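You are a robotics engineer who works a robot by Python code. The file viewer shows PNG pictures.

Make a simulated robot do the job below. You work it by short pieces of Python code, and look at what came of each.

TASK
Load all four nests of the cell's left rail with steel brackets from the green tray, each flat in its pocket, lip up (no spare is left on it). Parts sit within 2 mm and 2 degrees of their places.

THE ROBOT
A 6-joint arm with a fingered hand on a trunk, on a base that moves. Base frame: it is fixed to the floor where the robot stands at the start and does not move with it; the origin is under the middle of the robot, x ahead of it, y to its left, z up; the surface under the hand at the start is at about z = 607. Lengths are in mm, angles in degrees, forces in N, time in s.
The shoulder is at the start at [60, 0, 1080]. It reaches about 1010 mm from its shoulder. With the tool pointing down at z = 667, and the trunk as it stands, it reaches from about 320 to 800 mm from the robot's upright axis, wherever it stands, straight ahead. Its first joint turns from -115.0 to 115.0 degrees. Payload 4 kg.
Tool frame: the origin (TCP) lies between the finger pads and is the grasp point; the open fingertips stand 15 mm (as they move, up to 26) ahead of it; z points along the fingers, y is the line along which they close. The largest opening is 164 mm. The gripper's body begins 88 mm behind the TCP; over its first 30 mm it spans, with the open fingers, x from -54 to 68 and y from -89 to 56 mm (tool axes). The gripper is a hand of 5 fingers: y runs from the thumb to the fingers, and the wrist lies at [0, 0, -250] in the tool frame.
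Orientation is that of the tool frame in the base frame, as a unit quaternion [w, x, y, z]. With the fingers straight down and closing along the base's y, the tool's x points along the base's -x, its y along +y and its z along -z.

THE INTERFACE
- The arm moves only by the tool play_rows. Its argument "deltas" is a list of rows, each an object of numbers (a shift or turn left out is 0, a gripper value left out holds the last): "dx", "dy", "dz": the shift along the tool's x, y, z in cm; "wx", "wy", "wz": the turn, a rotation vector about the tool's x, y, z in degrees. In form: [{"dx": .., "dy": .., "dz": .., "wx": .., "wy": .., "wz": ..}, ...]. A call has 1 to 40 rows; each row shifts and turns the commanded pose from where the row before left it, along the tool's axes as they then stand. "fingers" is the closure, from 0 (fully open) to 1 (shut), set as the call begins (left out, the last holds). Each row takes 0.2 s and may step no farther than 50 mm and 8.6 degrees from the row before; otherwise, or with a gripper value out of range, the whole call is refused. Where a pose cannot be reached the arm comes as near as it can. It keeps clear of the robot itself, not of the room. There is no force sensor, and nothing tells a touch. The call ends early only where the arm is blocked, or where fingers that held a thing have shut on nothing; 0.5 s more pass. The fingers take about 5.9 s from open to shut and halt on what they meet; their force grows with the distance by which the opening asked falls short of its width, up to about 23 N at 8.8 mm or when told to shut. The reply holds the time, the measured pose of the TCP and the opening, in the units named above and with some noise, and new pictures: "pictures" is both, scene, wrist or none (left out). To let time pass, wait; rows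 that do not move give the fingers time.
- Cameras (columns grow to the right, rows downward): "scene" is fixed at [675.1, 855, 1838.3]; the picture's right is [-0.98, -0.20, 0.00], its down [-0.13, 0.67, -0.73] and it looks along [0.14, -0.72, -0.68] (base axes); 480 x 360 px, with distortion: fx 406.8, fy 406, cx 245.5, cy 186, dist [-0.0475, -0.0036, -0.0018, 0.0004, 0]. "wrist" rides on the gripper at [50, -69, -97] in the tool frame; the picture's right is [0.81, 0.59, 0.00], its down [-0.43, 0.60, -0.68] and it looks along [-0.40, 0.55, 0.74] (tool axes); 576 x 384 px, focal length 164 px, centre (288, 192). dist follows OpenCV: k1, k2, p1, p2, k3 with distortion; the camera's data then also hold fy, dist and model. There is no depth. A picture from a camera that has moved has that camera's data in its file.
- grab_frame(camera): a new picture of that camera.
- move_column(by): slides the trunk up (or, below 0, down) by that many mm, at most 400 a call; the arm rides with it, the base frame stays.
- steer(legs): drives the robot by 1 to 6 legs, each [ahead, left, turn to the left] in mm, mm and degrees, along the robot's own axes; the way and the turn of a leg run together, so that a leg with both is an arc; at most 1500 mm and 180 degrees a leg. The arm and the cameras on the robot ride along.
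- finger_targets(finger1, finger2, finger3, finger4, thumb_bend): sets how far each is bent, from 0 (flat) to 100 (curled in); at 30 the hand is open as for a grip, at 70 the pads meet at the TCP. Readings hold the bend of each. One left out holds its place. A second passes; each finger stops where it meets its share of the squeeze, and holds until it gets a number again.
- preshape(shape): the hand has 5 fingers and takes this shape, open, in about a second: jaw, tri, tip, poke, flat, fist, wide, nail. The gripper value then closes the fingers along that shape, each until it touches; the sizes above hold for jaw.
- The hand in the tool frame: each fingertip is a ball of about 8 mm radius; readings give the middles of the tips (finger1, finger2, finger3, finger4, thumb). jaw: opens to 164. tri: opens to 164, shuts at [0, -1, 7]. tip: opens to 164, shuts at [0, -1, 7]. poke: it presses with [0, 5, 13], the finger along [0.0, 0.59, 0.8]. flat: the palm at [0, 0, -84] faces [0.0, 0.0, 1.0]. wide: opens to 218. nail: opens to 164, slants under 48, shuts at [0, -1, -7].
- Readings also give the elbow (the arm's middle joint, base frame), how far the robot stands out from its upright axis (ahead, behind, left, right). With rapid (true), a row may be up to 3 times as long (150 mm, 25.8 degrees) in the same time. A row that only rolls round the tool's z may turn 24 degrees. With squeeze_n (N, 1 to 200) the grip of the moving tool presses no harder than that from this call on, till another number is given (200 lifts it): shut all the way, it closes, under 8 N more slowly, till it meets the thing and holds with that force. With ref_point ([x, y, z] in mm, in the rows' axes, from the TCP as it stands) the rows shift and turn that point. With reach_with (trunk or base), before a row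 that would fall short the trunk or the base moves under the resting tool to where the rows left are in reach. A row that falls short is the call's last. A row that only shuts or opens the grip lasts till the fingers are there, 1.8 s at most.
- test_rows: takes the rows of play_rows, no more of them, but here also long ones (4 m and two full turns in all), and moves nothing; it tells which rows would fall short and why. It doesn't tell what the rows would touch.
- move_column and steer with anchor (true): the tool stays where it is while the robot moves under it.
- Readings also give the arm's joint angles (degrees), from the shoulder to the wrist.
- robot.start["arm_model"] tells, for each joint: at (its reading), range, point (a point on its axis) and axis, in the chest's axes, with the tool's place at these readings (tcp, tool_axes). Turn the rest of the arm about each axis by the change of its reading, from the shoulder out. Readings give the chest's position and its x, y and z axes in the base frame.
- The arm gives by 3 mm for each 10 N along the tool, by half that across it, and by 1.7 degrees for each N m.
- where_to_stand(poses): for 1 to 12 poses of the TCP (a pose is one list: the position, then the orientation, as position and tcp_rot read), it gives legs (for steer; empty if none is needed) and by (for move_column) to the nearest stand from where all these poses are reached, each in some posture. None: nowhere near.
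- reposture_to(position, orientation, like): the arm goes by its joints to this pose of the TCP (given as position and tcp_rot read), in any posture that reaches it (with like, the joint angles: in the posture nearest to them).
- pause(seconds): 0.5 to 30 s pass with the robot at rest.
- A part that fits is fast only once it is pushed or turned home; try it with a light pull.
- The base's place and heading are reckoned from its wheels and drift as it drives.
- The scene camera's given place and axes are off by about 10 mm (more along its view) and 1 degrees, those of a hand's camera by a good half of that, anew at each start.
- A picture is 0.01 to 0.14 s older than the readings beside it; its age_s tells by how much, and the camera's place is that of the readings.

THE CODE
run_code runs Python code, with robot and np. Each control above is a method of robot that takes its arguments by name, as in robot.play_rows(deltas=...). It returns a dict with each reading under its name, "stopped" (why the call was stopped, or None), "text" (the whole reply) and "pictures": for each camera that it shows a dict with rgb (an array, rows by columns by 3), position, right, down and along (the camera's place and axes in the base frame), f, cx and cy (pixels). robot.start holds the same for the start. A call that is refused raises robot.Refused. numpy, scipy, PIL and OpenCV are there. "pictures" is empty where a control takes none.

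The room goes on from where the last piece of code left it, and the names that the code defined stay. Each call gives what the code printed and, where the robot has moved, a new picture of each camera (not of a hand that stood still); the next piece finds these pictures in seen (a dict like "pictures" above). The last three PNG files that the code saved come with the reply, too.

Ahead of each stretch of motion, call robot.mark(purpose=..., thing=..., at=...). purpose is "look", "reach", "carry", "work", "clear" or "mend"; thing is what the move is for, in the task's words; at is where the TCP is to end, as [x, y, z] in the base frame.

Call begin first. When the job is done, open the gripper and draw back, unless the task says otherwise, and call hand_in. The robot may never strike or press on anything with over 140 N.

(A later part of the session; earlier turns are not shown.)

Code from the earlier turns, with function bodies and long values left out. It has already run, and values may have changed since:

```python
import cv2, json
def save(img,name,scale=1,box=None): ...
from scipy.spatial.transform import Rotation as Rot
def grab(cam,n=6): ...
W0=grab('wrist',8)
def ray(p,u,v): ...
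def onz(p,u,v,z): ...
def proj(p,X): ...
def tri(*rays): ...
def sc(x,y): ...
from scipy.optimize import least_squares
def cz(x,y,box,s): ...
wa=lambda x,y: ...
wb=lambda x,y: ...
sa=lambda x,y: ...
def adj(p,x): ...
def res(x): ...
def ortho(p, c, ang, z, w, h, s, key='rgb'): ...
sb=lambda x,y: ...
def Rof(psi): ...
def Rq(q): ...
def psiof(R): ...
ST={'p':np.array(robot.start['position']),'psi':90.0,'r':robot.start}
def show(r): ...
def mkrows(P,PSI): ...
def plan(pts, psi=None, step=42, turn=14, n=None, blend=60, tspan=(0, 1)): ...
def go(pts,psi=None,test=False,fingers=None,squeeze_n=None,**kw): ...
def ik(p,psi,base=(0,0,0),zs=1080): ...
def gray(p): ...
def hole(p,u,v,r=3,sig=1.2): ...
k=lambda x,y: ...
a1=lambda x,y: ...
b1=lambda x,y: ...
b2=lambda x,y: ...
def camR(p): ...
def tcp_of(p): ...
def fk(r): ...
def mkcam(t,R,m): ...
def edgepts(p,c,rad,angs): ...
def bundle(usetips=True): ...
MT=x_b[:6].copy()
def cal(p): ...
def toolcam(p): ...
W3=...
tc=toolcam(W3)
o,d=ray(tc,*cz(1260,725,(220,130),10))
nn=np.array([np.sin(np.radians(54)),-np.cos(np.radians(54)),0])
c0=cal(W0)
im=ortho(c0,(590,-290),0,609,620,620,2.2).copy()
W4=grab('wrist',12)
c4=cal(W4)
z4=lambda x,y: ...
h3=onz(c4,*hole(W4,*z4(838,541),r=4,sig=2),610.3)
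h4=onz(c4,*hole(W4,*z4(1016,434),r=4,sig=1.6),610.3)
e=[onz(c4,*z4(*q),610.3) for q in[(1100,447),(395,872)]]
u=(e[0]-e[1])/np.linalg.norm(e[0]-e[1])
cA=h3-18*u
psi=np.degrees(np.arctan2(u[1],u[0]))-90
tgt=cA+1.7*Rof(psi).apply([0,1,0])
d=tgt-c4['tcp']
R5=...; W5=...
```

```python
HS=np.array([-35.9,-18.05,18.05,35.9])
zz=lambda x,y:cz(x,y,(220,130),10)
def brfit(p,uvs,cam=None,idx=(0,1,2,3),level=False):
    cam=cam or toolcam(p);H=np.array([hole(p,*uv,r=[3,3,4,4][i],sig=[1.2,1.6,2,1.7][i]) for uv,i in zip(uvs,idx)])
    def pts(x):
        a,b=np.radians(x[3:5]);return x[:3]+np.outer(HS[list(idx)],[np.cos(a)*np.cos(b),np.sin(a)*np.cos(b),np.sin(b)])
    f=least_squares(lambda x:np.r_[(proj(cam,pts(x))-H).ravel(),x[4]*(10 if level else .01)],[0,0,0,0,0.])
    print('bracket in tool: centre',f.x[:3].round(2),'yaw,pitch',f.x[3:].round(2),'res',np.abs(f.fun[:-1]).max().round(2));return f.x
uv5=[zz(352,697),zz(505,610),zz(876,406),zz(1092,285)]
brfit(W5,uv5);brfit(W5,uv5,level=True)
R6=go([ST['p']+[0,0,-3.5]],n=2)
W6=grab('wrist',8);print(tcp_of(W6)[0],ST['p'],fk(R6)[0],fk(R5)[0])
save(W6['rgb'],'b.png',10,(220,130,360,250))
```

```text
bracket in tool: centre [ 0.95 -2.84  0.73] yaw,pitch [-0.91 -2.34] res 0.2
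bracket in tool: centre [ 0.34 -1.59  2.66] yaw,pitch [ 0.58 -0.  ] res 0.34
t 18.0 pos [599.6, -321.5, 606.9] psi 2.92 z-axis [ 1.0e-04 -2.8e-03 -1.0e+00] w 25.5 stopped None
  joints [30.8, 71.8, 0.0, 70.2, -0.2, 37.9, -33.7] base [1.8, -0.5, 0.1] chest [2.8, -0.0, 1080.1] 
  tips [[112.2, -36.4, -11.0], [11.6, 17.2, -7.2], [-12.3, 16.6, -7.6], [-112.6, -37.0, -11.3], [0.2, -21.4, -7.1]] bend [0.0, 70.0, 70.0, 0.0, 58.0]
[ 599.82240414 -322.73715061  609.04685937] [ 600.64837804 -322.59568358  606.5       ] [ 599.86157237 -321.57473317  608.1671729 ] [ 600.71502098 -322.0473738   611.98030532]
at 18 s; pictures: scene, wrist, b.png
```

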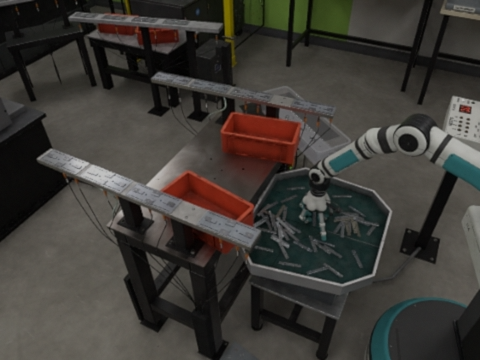

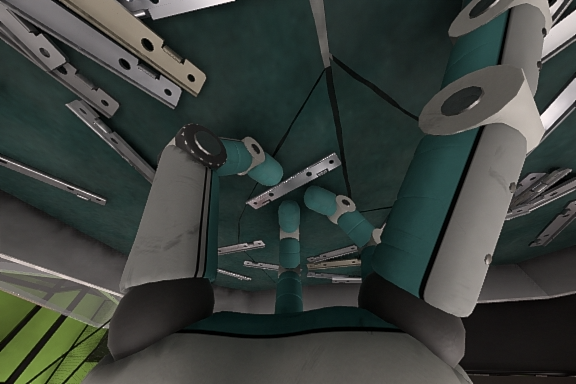

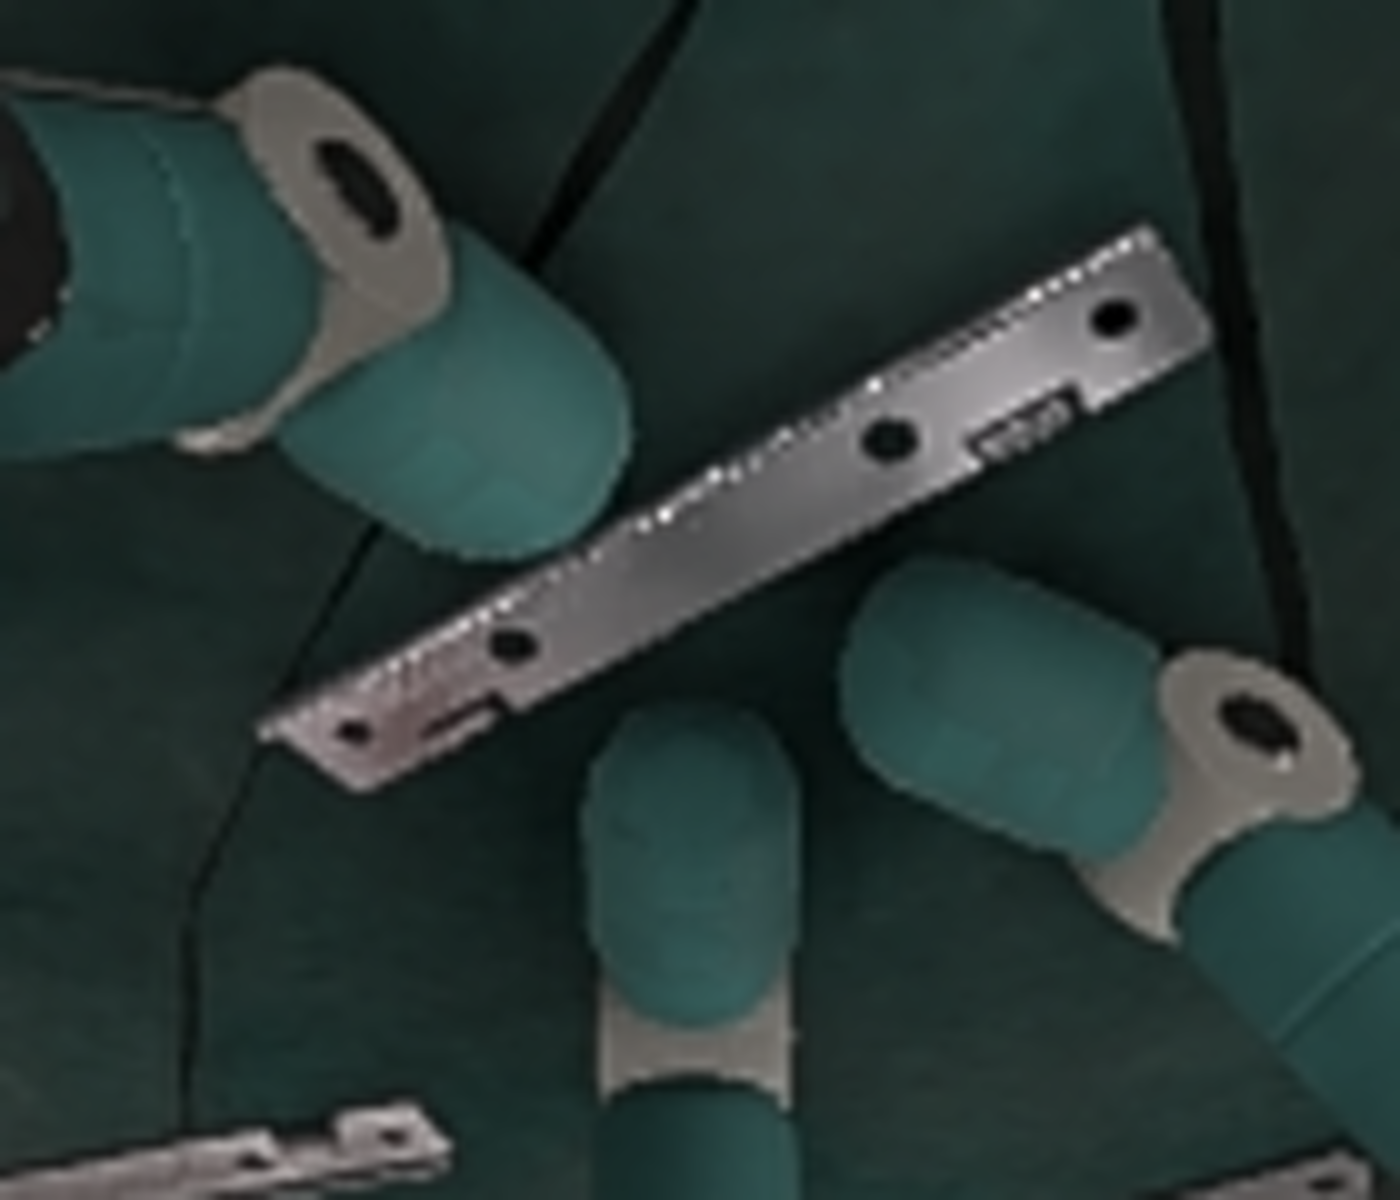

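```python
brfit(W6,[zz(353,732),zz(512,646),zz(889,441),zz(1113,318)],level=True)
def rows_z(dzs,**a):
    r=robot.play_rows(deltas=[dict(dz=-d/10) for d in dzs],**a);ST['p']=ST['p']+[0,0,sum(dzs)];show(r)
    if r['stopped']:print(r['text'])
    return r
R7=rows_z([-.7,0,0,0,0,0,0],fingers=1,squeeze_n=5)
W7=grab('wrist',8)
save(W7['rgb'],'b.png',10,(220,130,360,250))
```

```text
bracket in tool: centre [ 0.76 -0.8  -1.12] yaw,pitch [ 0.62 -0.  ] res 0.32
t 20.3 pos [599.7, -321.3, 609.9] psi 3.00 z-axis [-0.0042 -0.0015 -1.    ] w 11.0 stopped None
  joints [30.7, 71.9, 0.0, 69.8, -0.4, 38.5, -33.3] base [1.8, -0.5, 0.1] chest [2.4, 0.1, 1080.1] 
  tips [[105.3, -33.7, -3.3], [7.1, 11.1, -7.6], [-7.3, 10.8, -7.9], [-105.3, -33.1, -3.8], [0.1, -12.7, -7.7]] bend [12.0, 73.0, 73.0, 12.0, 62.0]
at 20 s; pictures: scene, wrist, b.png
```

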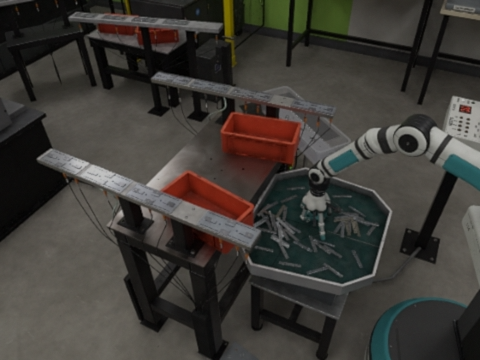

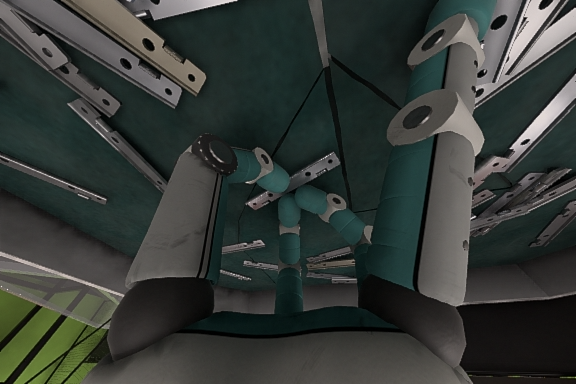

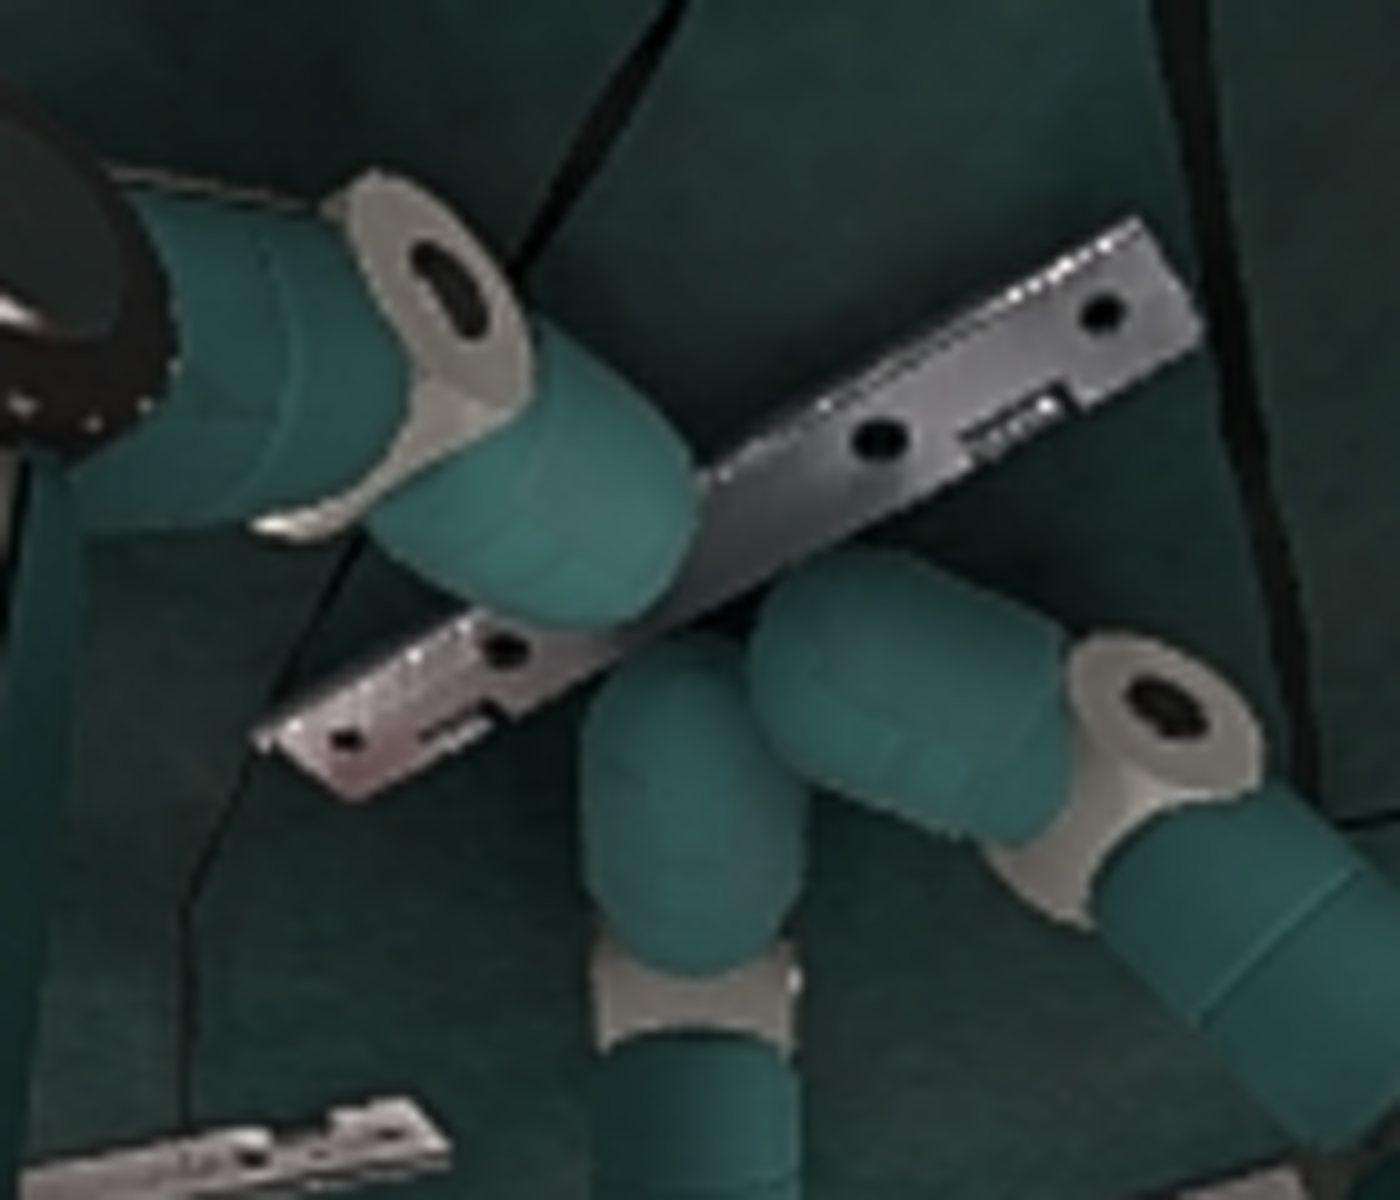

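```python
robot.mark(purpose='carry',thing='steel bracket to the first nest of the left rail',at=[873,41,905])
R8=rows_z([4,6,8,8,8,8,8])
W8=grab('wrist',8)
save(W8['rgb'],'b.png',10,(220,130,360,250))
```

```text
t 22.2 pos [600.2, -322.2, 657.3] psi 2.92 z-axis [-0.0028 -0.0029 -1.    ] w 10.0 stopped None
  joints [30.8, 65.1, 0.0, 74.8, -0.2, 39.9, -33.6] base [1.8, -0.5, 0.1] chest [2.9, -0.0, 1080.0] 
  tips [[100.1, -33.2, 0.5], [8.3, 7.3, -8.5], [-9.1, 7.4, -9.9], [-100.4, -31.6, 0.3], [1.1, -9.9, -9.8]] bend [16.0, 74.0, 74.0, 16.0, 97.0]
at 22 s; pictures: scene, wrist, b.png
```

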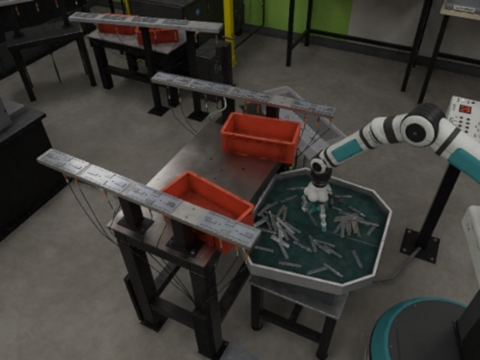

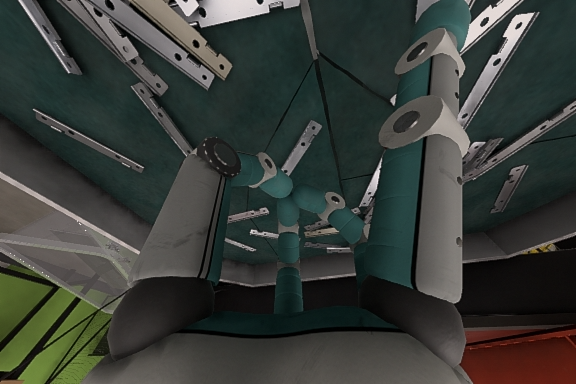

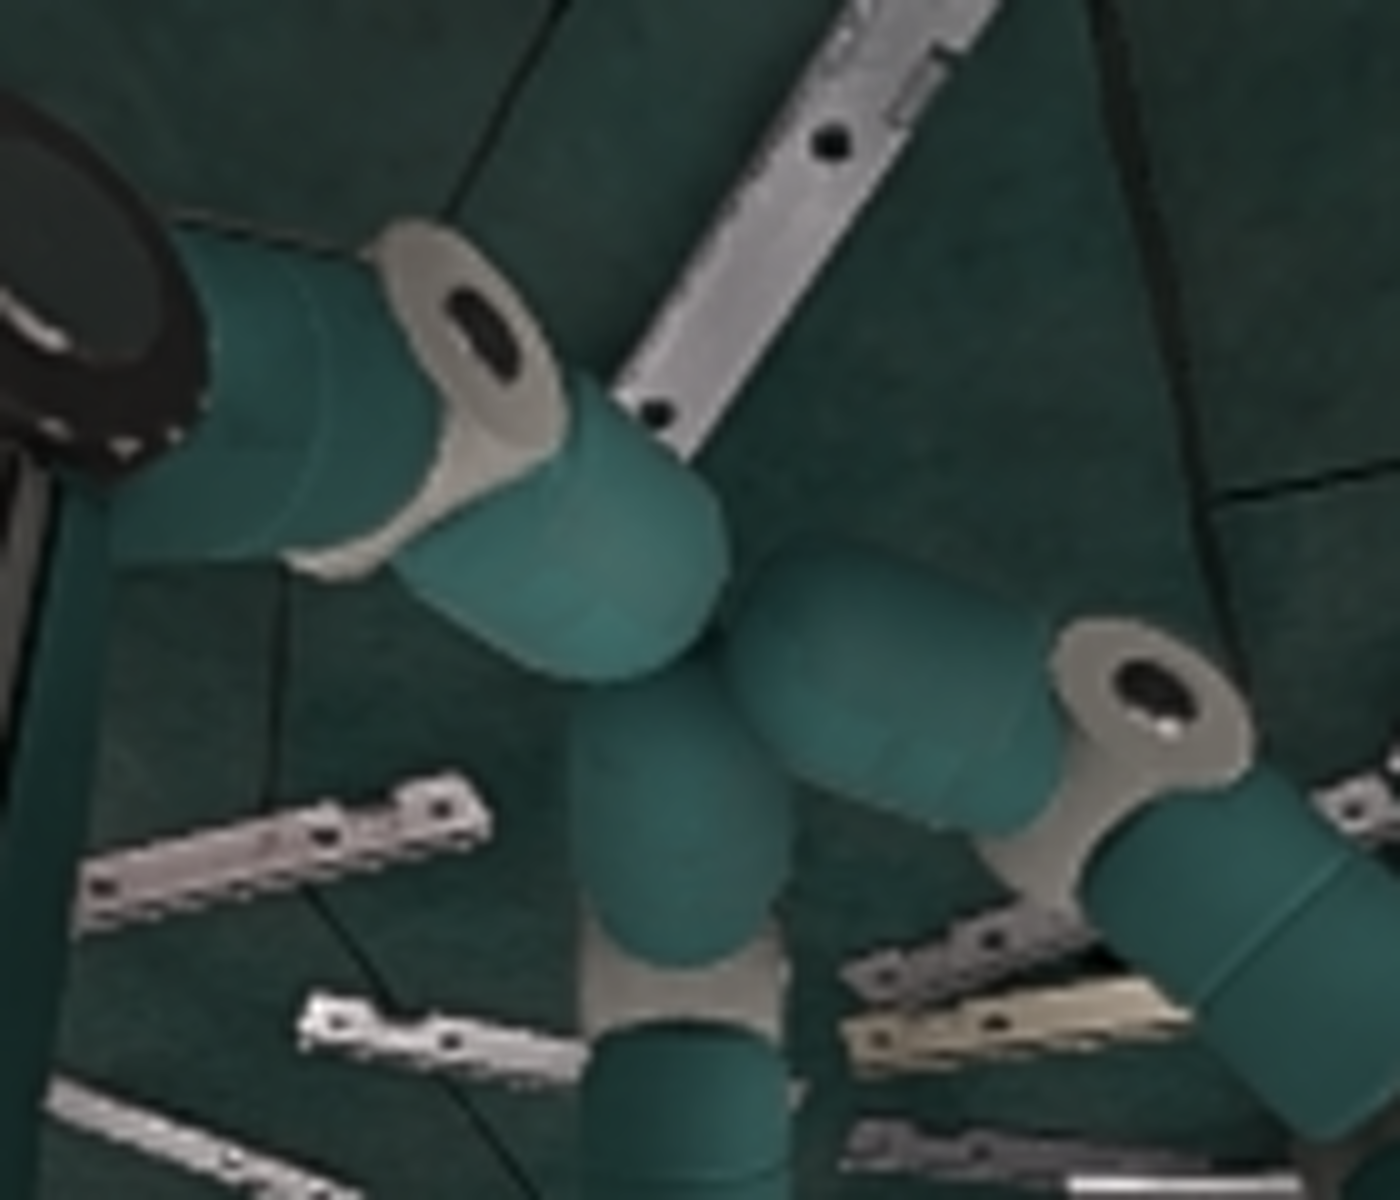

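```python
def relmove(pa,pb,zt,boxes):
    ga,gb=[cv2.cvtColor(p['rgb'],cv2.COLOR_RGB2GRAY) for p in(pa,pb)]
    m=np.zeros_like(ga)
    for b in boxes:m[b[1]:b[3],b[0]:b[2]]=255
    a=cv2.goodFeaturesToTrack(ga,150,.005,5,mask=m);b,st,_=cv2.calcOpticalFlowPyrLK(ga,gb,a,None,winSize=(11,11),maxLevel=2)
    a=a[st[:,0]>0,0];b=b[st[:,0]>0,0];tc=toolcam(pa);X=np.array([onz(tc,*q,zt) for q in a])
    f=least_squares(lambda x:(proj(mkcam(x[:3],Rot.from_rotvec(np.radians(x[3:])),MT),X)-b).ravel(),np.zeros(6),loss='soft_l1',f_scale=.2)
    print('tool moved',f.x.round(2),len(a),np.median(np.abs(f.fun)).round(2));return f.x
bx=[(10,10,380,112),(10,110,140,215),(310,110,355,145),(226,238,268,280),(305,245,350,280)]
relmove(W5,W6,3.5,bx);relmove(W6,W7,0,bx)
for r in(R5,R6,R7,R8):print(fk(r)[0].round(1),fk(r)[1].apply([0,0,1]).round(4),r['chest axes'][2])
print(R7['text']);print(R8['text'])
ims=[]
for p,r in[(W6,R6),(W7,R7),(W8,R8)]:
    im=cv2.resize(p['rgb'][0:160,370:560],None,fx=3,fy=3,interpolation=cv2.INTER_CUBIC);uv=proj(toolcam(p),r['fingertips'][0])[0];print(uv)
    cv2.circle(im,(int((uv[0]-370+.5)*3),int((uv[1]+.5)*3)),3,(255,0,0),-1);ims.append(im)
save(np.hstack(ims),'a.png')
S=grab('scene',6);save(S['rgb'],'b.png',10,(270,160,370,250))
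ims=[]
for p,r in[(W6,R6),(W7,R7)]:
    im=cv2.resize(np.clip(p['f32'][150:240,240:350]*2,0,255).astype(np.uint8),None,fx=7,fy=7,interpolation=cv2.INTER_CUBIC)
    for j in(1,2,4):
        uv=proj(toolcam(p),r['fingertips'][j])[0];rad=164.1*8/np.linalg.norm(r['fingertips'][j]-toolcam(p)['position'])
        cv2.circle(im,(int((uv[0]-240+.5)*7),int((uv[1]-150+.5)*7)),int(rad*7),(255,0,0),1)
    ims.append(im)
save(np.hstack(ims),'c.png')
```

```text
tool moved [-0.58 -0.64  4.15  0.01  0.03  0.02] 145 0.16
tool moved [ 0.35  0.23 -0.75  0.31  0.01 -0.02] 149 0.12
[ 600.7 -322.   612. ] [ 7.0e-04 -2.8e-03 -1.0e+00] [0.002, -0.0006, 1.0]
[ 599.9 -321.6  608.2] [-7.e-04 -2.e-03 -1.e+00] [0.0019, -0.0005, 1.0]
[ 600.2 -321.3  609.3] [-0.0059 -0.0014 -1.    ] [0.0015, -0.0003, 1.0]
[ 600.1 -321.7  658.5] [ 7.0e-04 -2.9e-03 -1.0e+00] [0.0019, -0.0005, 1.0]
t: 20.3
position: [599.7, -321.3, 609.9]
tcp_rot: [-0.001, 0.688, 0.725, -0.002]
grip_width: 11.0
shape: nail
bend: [12.0, 73.0, 73.0, 12.0, 62.0]
fingertips: [[105.3, -33.7, -3.3], [7.1, 11.1, -7.6], [-7.3, 10.8, -7.9], [-105.3, -33.1, -3.8], [0.1, -12.7, -7.7]]
joint angles: [30.7, 71.9, 0.0, 69.8, -0.4, 38.5, -33.3]
elbow: [358.1, -175.5, 1152.8]
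joints allow a turn about the tool's z of: [200.0, -140.0]
trunk travel left (down, up): [-608.0, 382.0]
robot x, y, heading: [1.8, -0.5, 0.1]
stands out: [663.0, 308.0, 308.0, 441.0]
chest position: [2.4, 0.1, 1080.1]
chest axes: [[1.0, 0.0, -0.0015], [0.0, 1.0, 0.0003], [0.0015, -0.0003, 1.0]]
t: 22.2
position: [600.2, -322.2, 657.3]
tcp_rot: [0.0, 0.689, 0.725, -0.002]
grip_width: 10.0
shape: nail
bend: [16.0, 74.0, 74.0, 16.0, 97.0]
fingertips: [[100.1, -33.2, 0.5], [8.3, 7.3, -8.5], [-9.1, 7.4, -9.9], [-100.4, -31.6, 0.3], [1.1, -9.9, -9.8]]
joint angles: [30.8, 65.1, 0.0, 74.8, -0.2, 39.9, -33.6]
elbow: [348.4, -173.4, 1193.1]
joints allow a turn about the tool's z of: [200.0, -140.0]
trunk travel left (down, up): [-608.0, 382.0]
robot x, y, heading: [1.8, -0.5, 0.1]
stands out: [661.0, 308.0, 308.0, 437.0]
chest position: [2.9, -0.0, 1080.0]
chest axes: [[1.0, 0.0, -0.0019], [0.0, 1.0, 0.0005], [0.0019, -0.0005, 1.0]]
[489.56823153  -8.085749  ]
[449.61893858  20.34783335]
[428.99491072  32.72938194]
at 22 s; pictures: a.png, b.png, c.png
```

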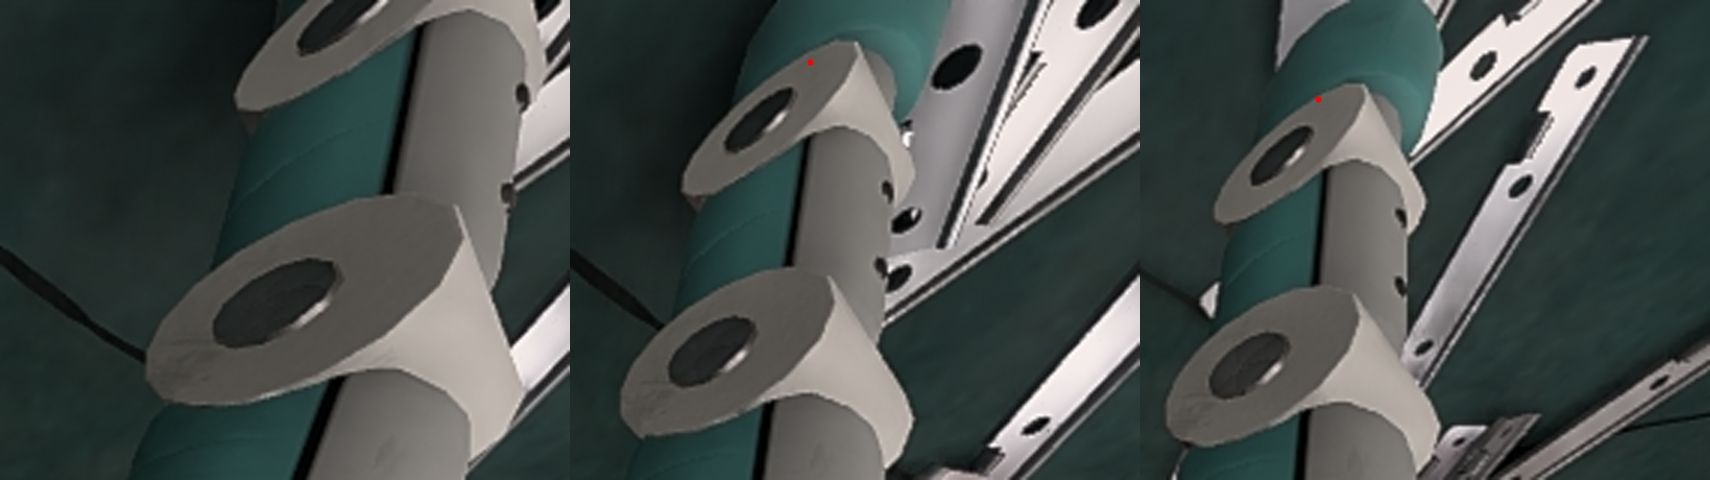

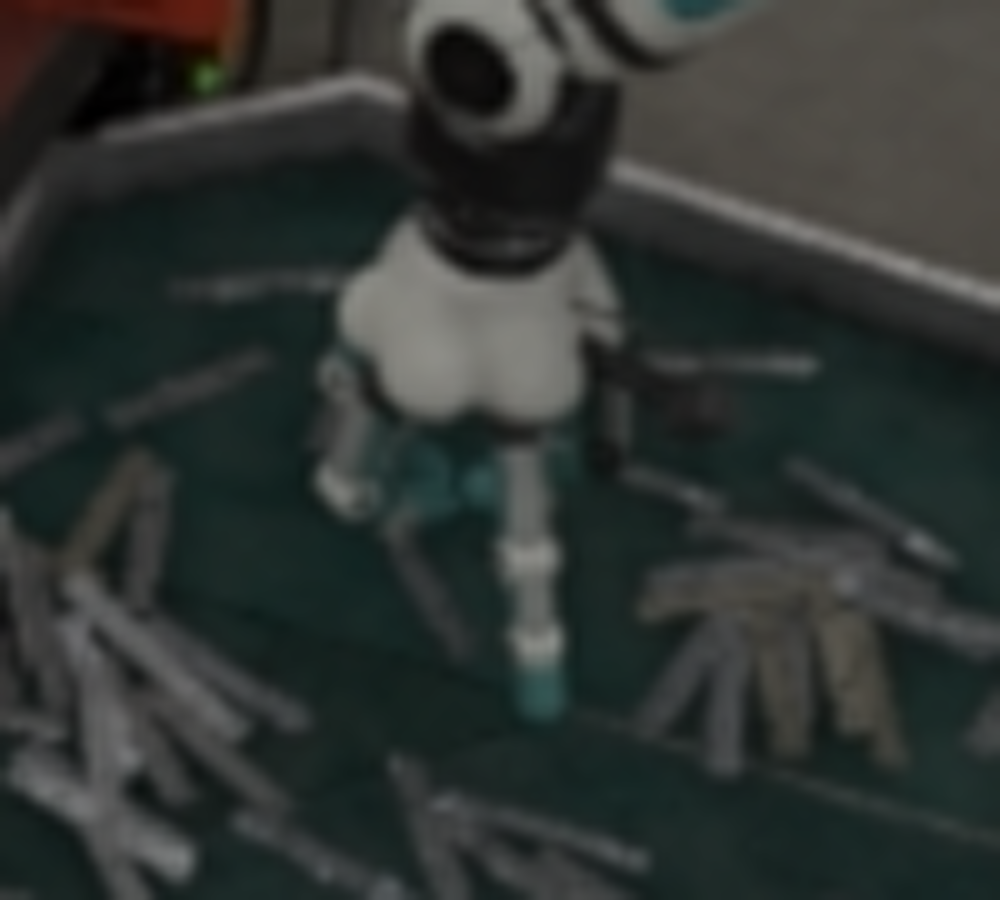

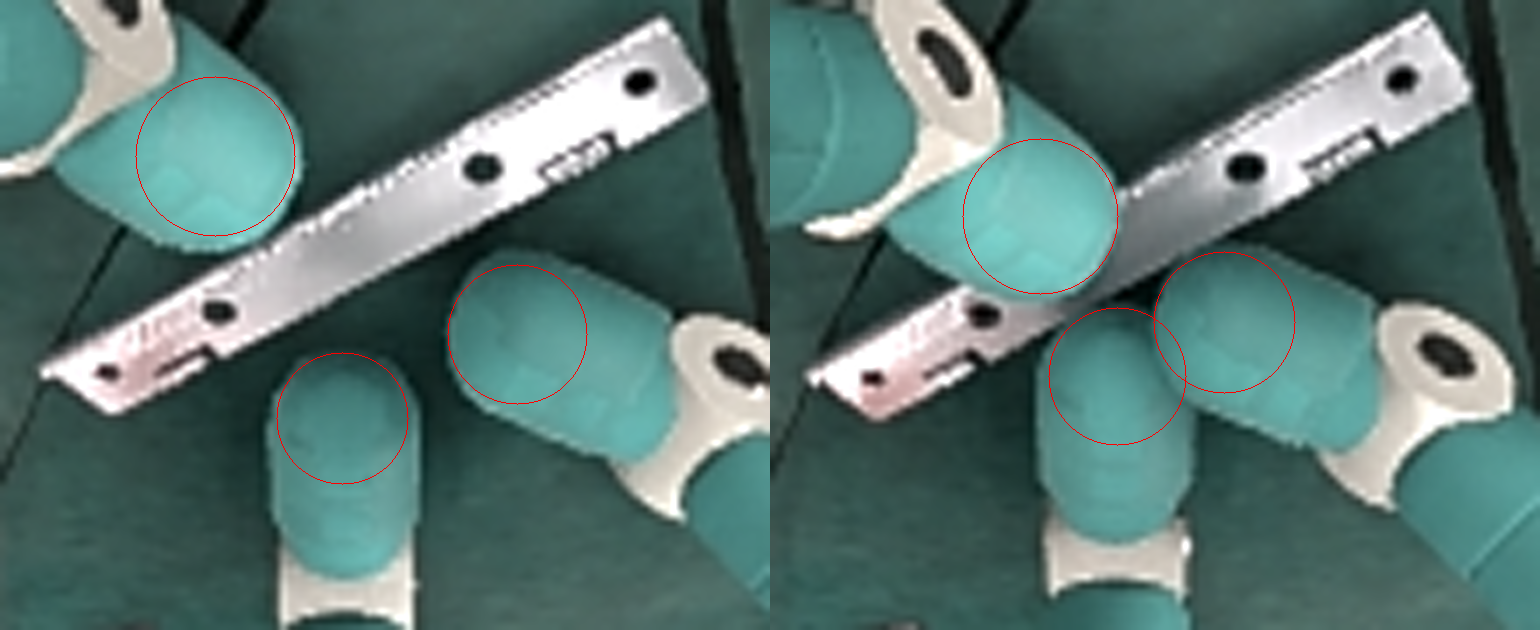

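```python
def calr(p,r):
    t,R=fk(r);t2,R2_=tcp_of(p);t=.7*t+.15*t2+.15*np.array(r['position']);R=Rot.concatenate([R,R,R2_,Rq(r['tcp_rot'])]).mean()
    q=dict(p);q.update(mkcam(t,R,MT));q['tcp']=t;q['R']=R;return q
c8=calr(W8,R8)
hh=[onz(c8,*hole(W8,*uv,r=3,sig=1.6),610.3) for uv in[zz(656,413),zz(830,144),(312.6,128.3)]];print(np.round(hh,1))
u=hh[2]-hh[0];print(np.linalg.norm(u));psi=np.degrees(np.arctan2(u[1],u[0]))-90;cA=(hh[0]+hh[1])/2
tgt=cA+1.7*Rof(psi).apply([0,1,0]);d=tgt-c8['tcp'];print(cA,psi,d)
for s_ in(1,-1):print('spread tip',(tgt+Rof(psi).apply([112*s_,-36,0])).round(0),(tgt+Rof(psi).apply([105*s_,-33,0])).round(0))
save(ortho(c8,(560,-320),0,610,260,300,4),'a.png')
```

```text
[[ 615.8 -337.1  610.3]
 [ 598.6 -304.7  610.3]
 [ 590.2 -289.1  610.3]]
54.3973013778098
[ 607.17035693 -320.89807069  610.3       ] 28.10565423443603 [  8.65194161   1.74981241 -48.03275523]
spread tip [ 524. -238.  610.] [ 530. -243.  610.]
spread tip [ 630. -436.  610.] [ 629. -428.  610.]
at 22 s; pictures: a.png
```

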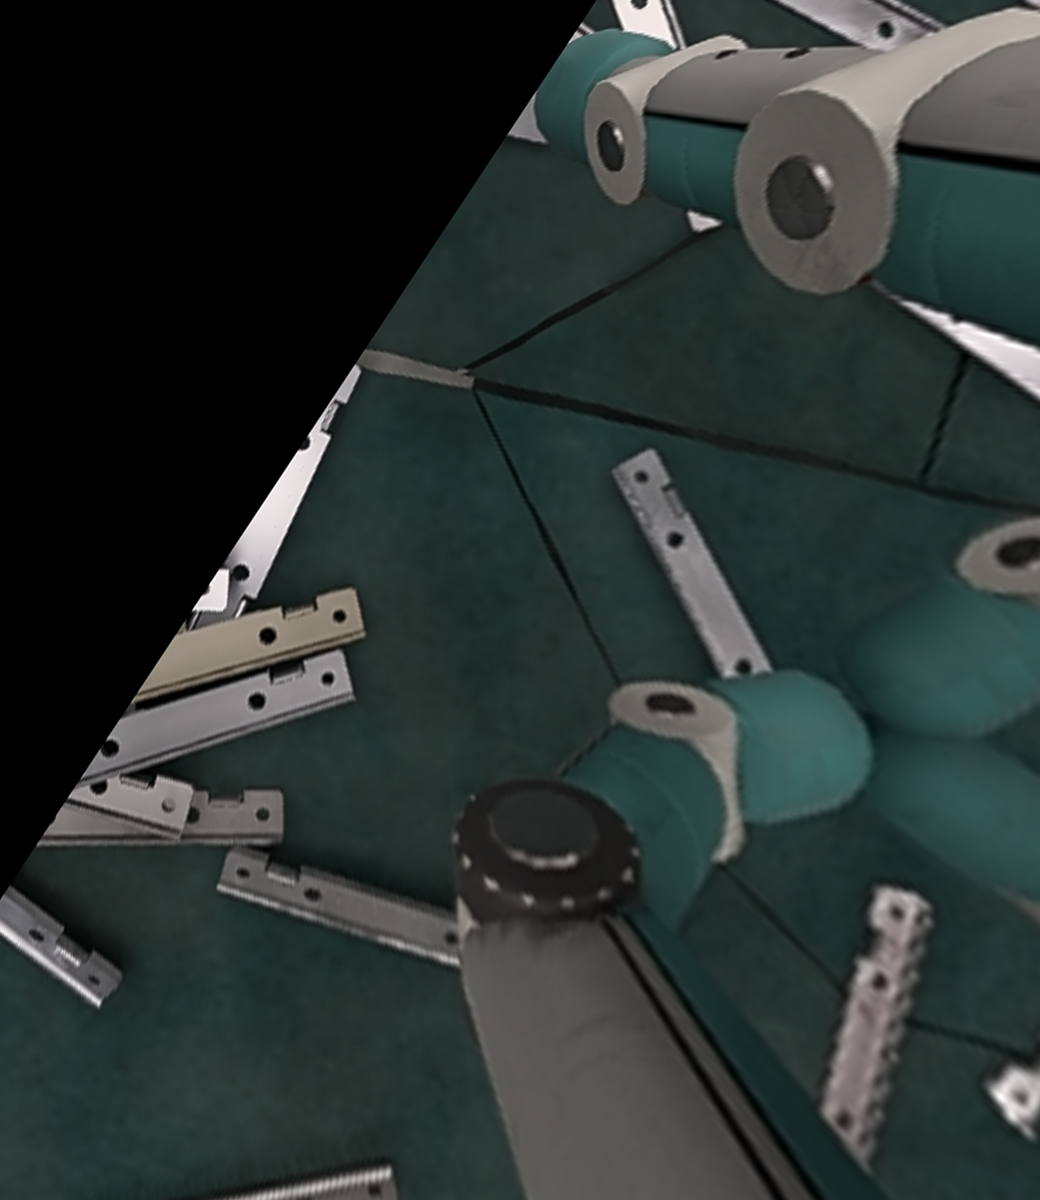

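```python
robot.mark(purpose='mend',thing='steel bracket in the green tray',at=[float(tgt[0]),float(tgt[1]),606])
q=ST['p']+d
R9=go([[q[0],q[1],628],[q[0],q[1],605.0]],26.5,step=9,tspan=(0,.6),fingers=0.85,squeeze_n=200,blend=15)
W9=grab('wrist',8);print(fk(R9)[0],ST['p'])
save(W9['rgb'],'b.png',10,(220,130,360,250))
```

```text
t 24.5 pos [609.3, -319.4, 608.0] psi 26.40 z-axis [-4.5e-03  4.0e-04 -1.0e+00] w 24.0 stopped None
  joints [30.3, 72.9, 0.0, 67.8, 0.0, 39.4, -56.7] base [1.8, -0.5, 0.1] chest [2.7, -0.0, 1080.1] 
  tips [[112.7, -36.6, -10.8], [12.8, 15.5, -6.3], [-12.5, 16.5, -7.5], [-111.6, -37.2, -11.6], [-0.2, -20.1, -6.2]] bend [0.0, 70.0, 70.0, 0.0, 58.0]
[ 609.0078555  -320.01903756  607.98960879] [ 609.30031966 -320.84587117  605.        ]
at 25 s; pictures: scene, wrist, b.png
```

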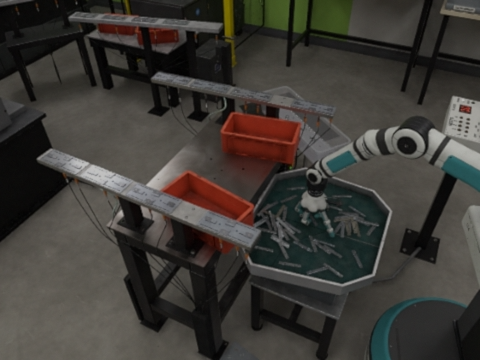

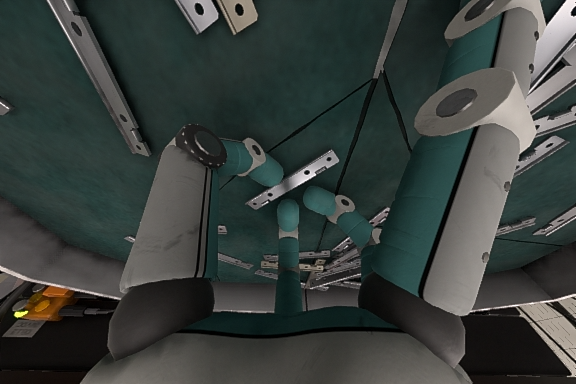

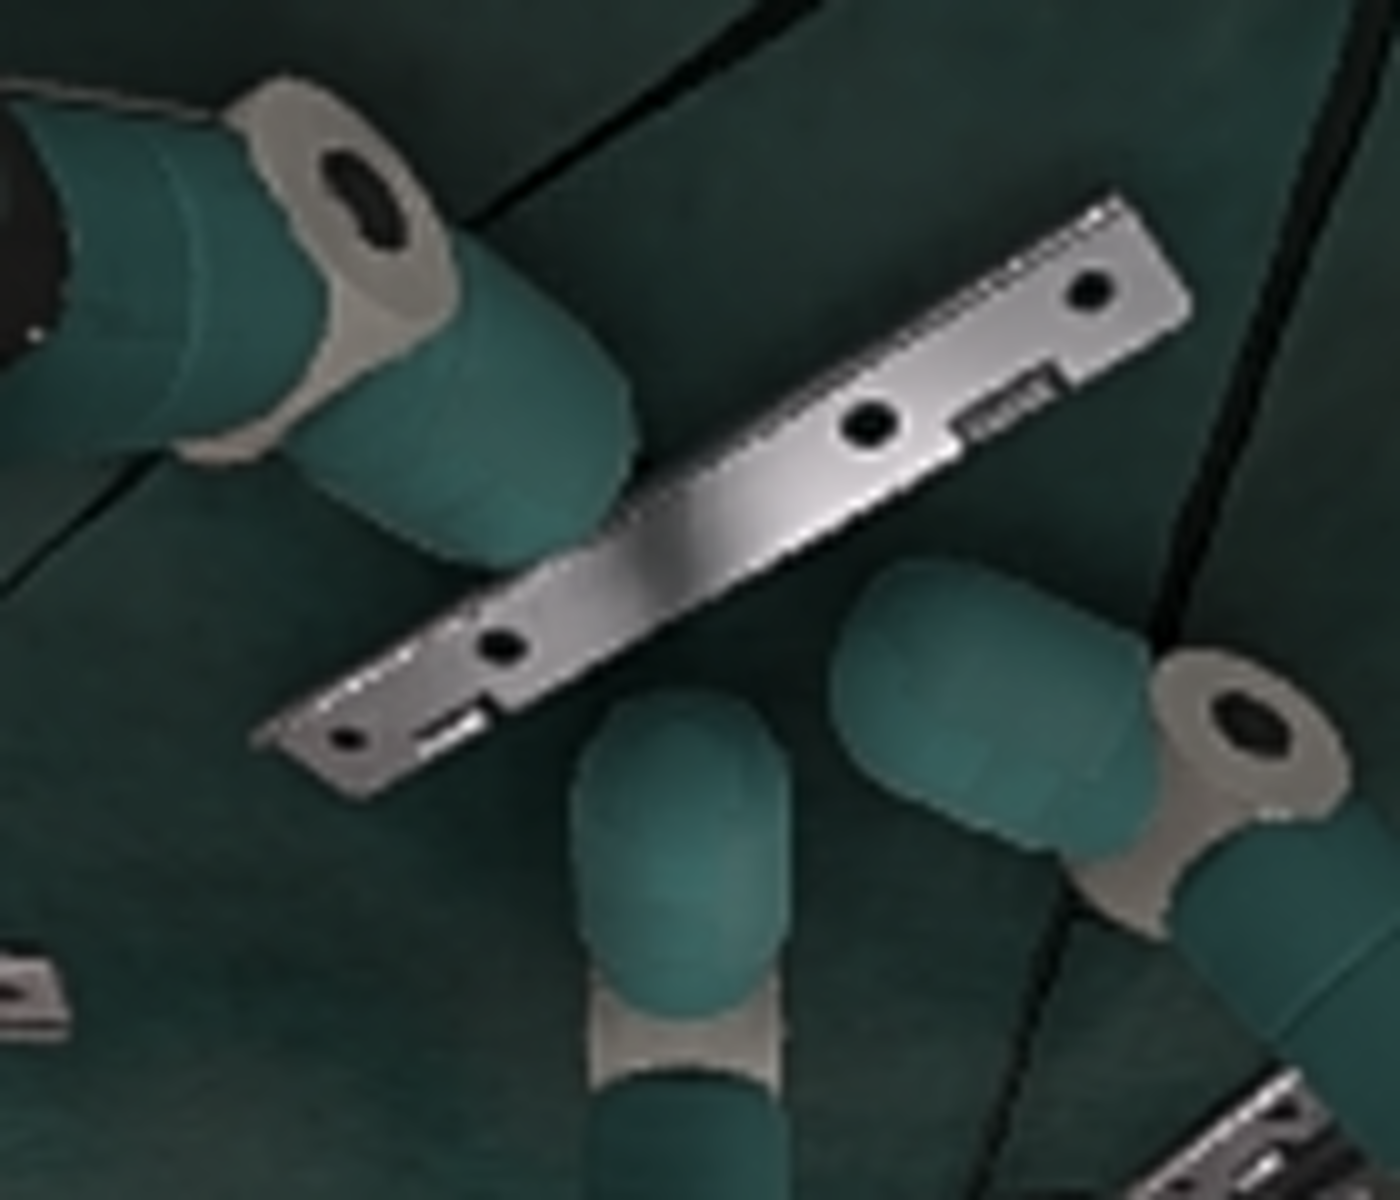

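```python
brfit(W9,[zz(347,738),zz(501,646),zz(869,424),zz(1089,290)],level=True)
R10=rows_z([-1.25,-1.25])
W10=grab('wrist',8);print(fk(R10)[0],ST['p'])
bx=[(40,2,410,118),(100,110,155,160),(345,118,385,170),(225,250,272,282),(305,250,350,282),(540,10,574,175),(505,205,574,250)]
relmove(W9,W10,0,bx)
save(W10['rgb'],'b.png',10,(220,130,360,250))
```

```text
bracket in tool: centre [ 0.65 -2.98 -2.32] yaw,pitch [-1.76 -0.  ] res 0.1
t 25.4 pos [609.5, -321.3, 606.8] psi 26.40 z-axis [-4.5e-03  4.0e-04 -1.0e+00] w 25.3 stopped None
  joints [30.3, 73.1, 0.0, 67.6, 0.0, 39.4, -56.7] base [1.8, -0.5, 0.1] chest [1.6, -0.4, 1080.8] 
  tips [[112.7, -36.6, -10.8], [12.0, 16.3, -8.0], [-12.3, 16.0, -8.2], [-111.6, -37.2, -11.6], [-0.3, -20.7, -7.9]] bend [0.0, 70.0, 70.0, 0.0, 58.0]
[ 608.37384417 -320.56819453  607.83948664] [ 609.30031966 -320.84587117  602.5       ]
tool moved [-0.06 -0.01  0.75 -0.03 -0.05  0.01] 149 0.13
at 25 s; pictures: scene, wrist, b.png
```

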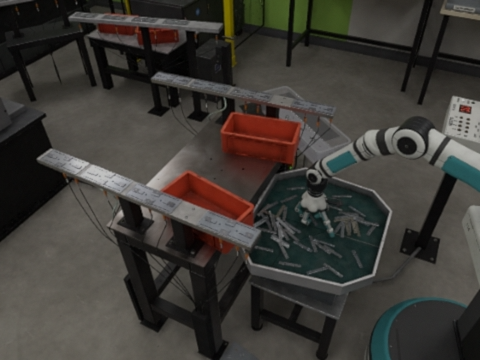

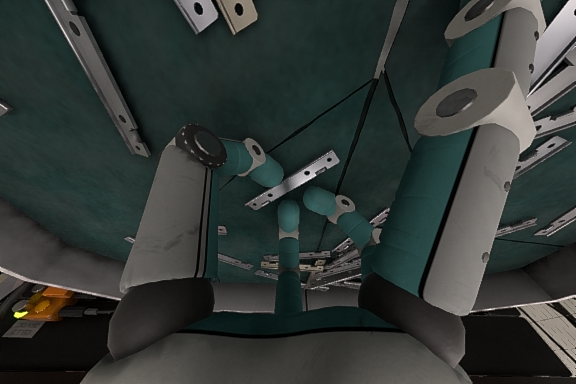

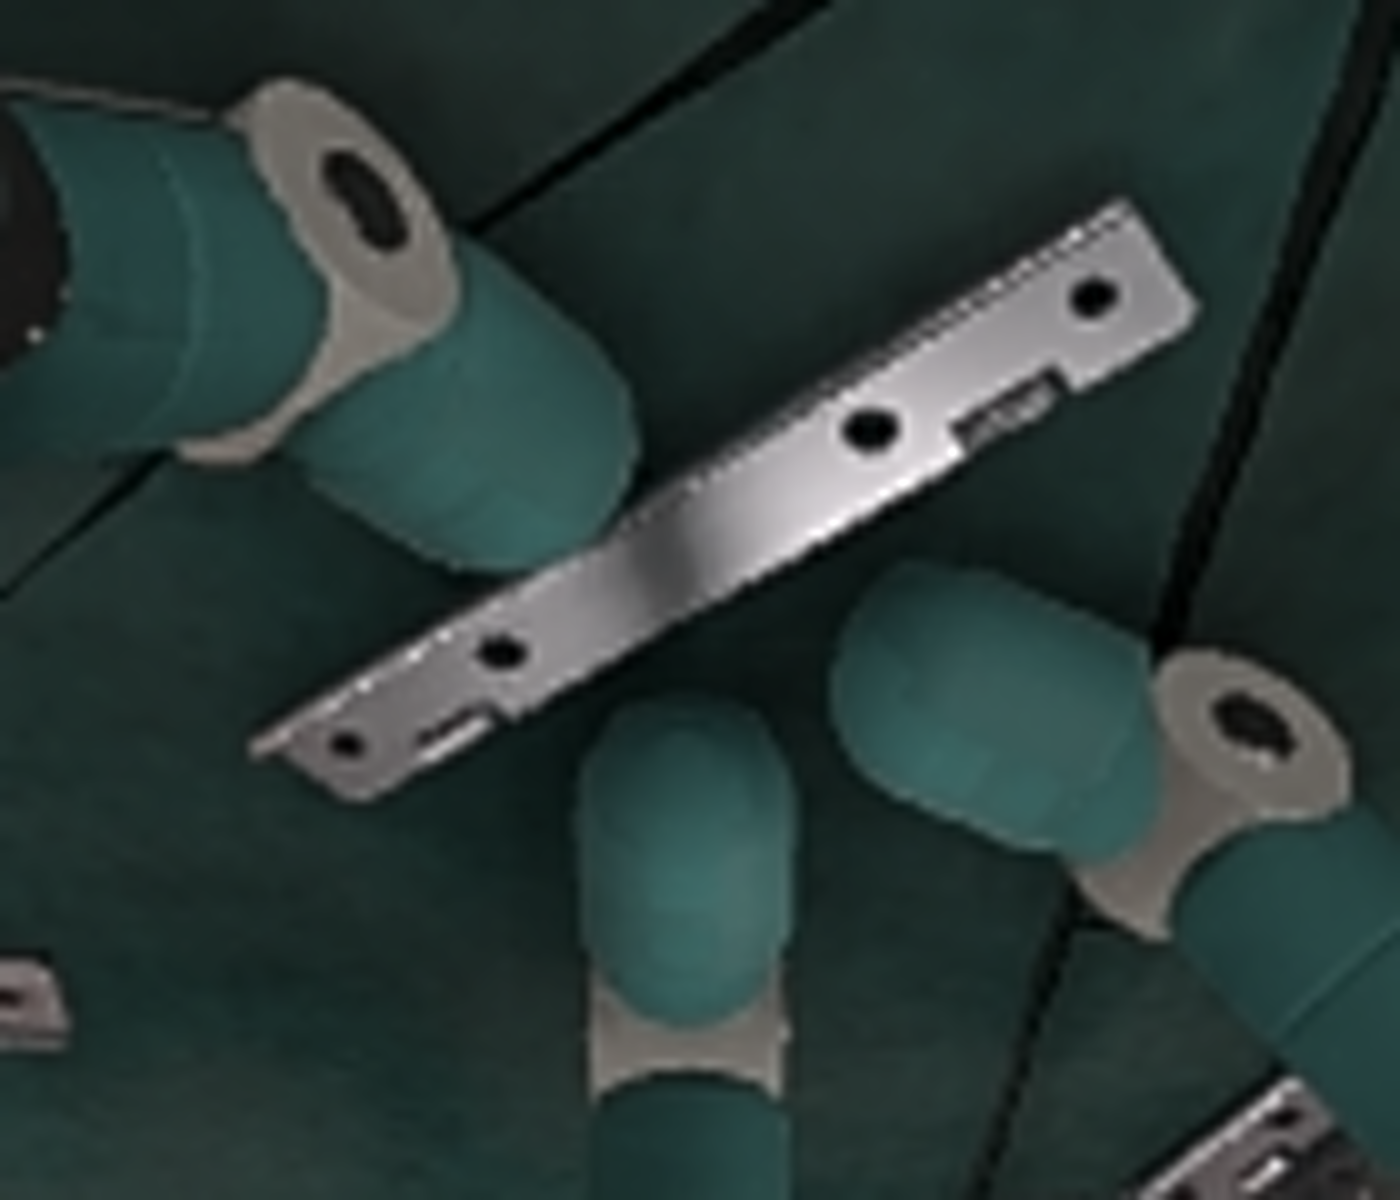

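```python
R11=rows_z([0,0,0,0,0,0],fingers=0.96,squeeze_n=5)
W11=grab('wrist',8);print(fk(R11)[0],ST['p'])
bx=[(40,2,375,118),(100,110,155,160),(345,118,375,170),(228,250,272,282),(305,250,350,282),(545,10,574,175),(505,205,574,250)]
relmove(W10,W11,0,bx)
save(W11['rgb'],'b.png',10,(220,130,360,250))
```

```text
t 27.3 pos [610.1, -319.5, 606.8] psi 26.50 z-axis [-0.0021 -0.0034 -1.    ] w 12.9 stopped None
  joints [30.1, 73.1, 0.0, 67.5, -0.4, 39.5, -56.3] base [1.8, -0.5, 0.1] chest [1.8, -0.5, 1080.7] 
  tips [[107.4, -35.6, -6.2], [8.7, 12.4, -8.1], [-7.5, 12.2, -8.1], [-107.4, -35.2, -6.0], [0.0, -12.5, -7.7]] bend [11.0, 73.0, 73.0, 11.0, 61.0]
[ 609.44144992 -319.98223569  608.08812876] [ 609.30031966 -320.84587117  602.5       ]
tool moved [-0.48  0.47 -0.37  0.21 -0.13 -0.05] 146 0.16
at 27 s; pictures: scene, wrist, b.png
```

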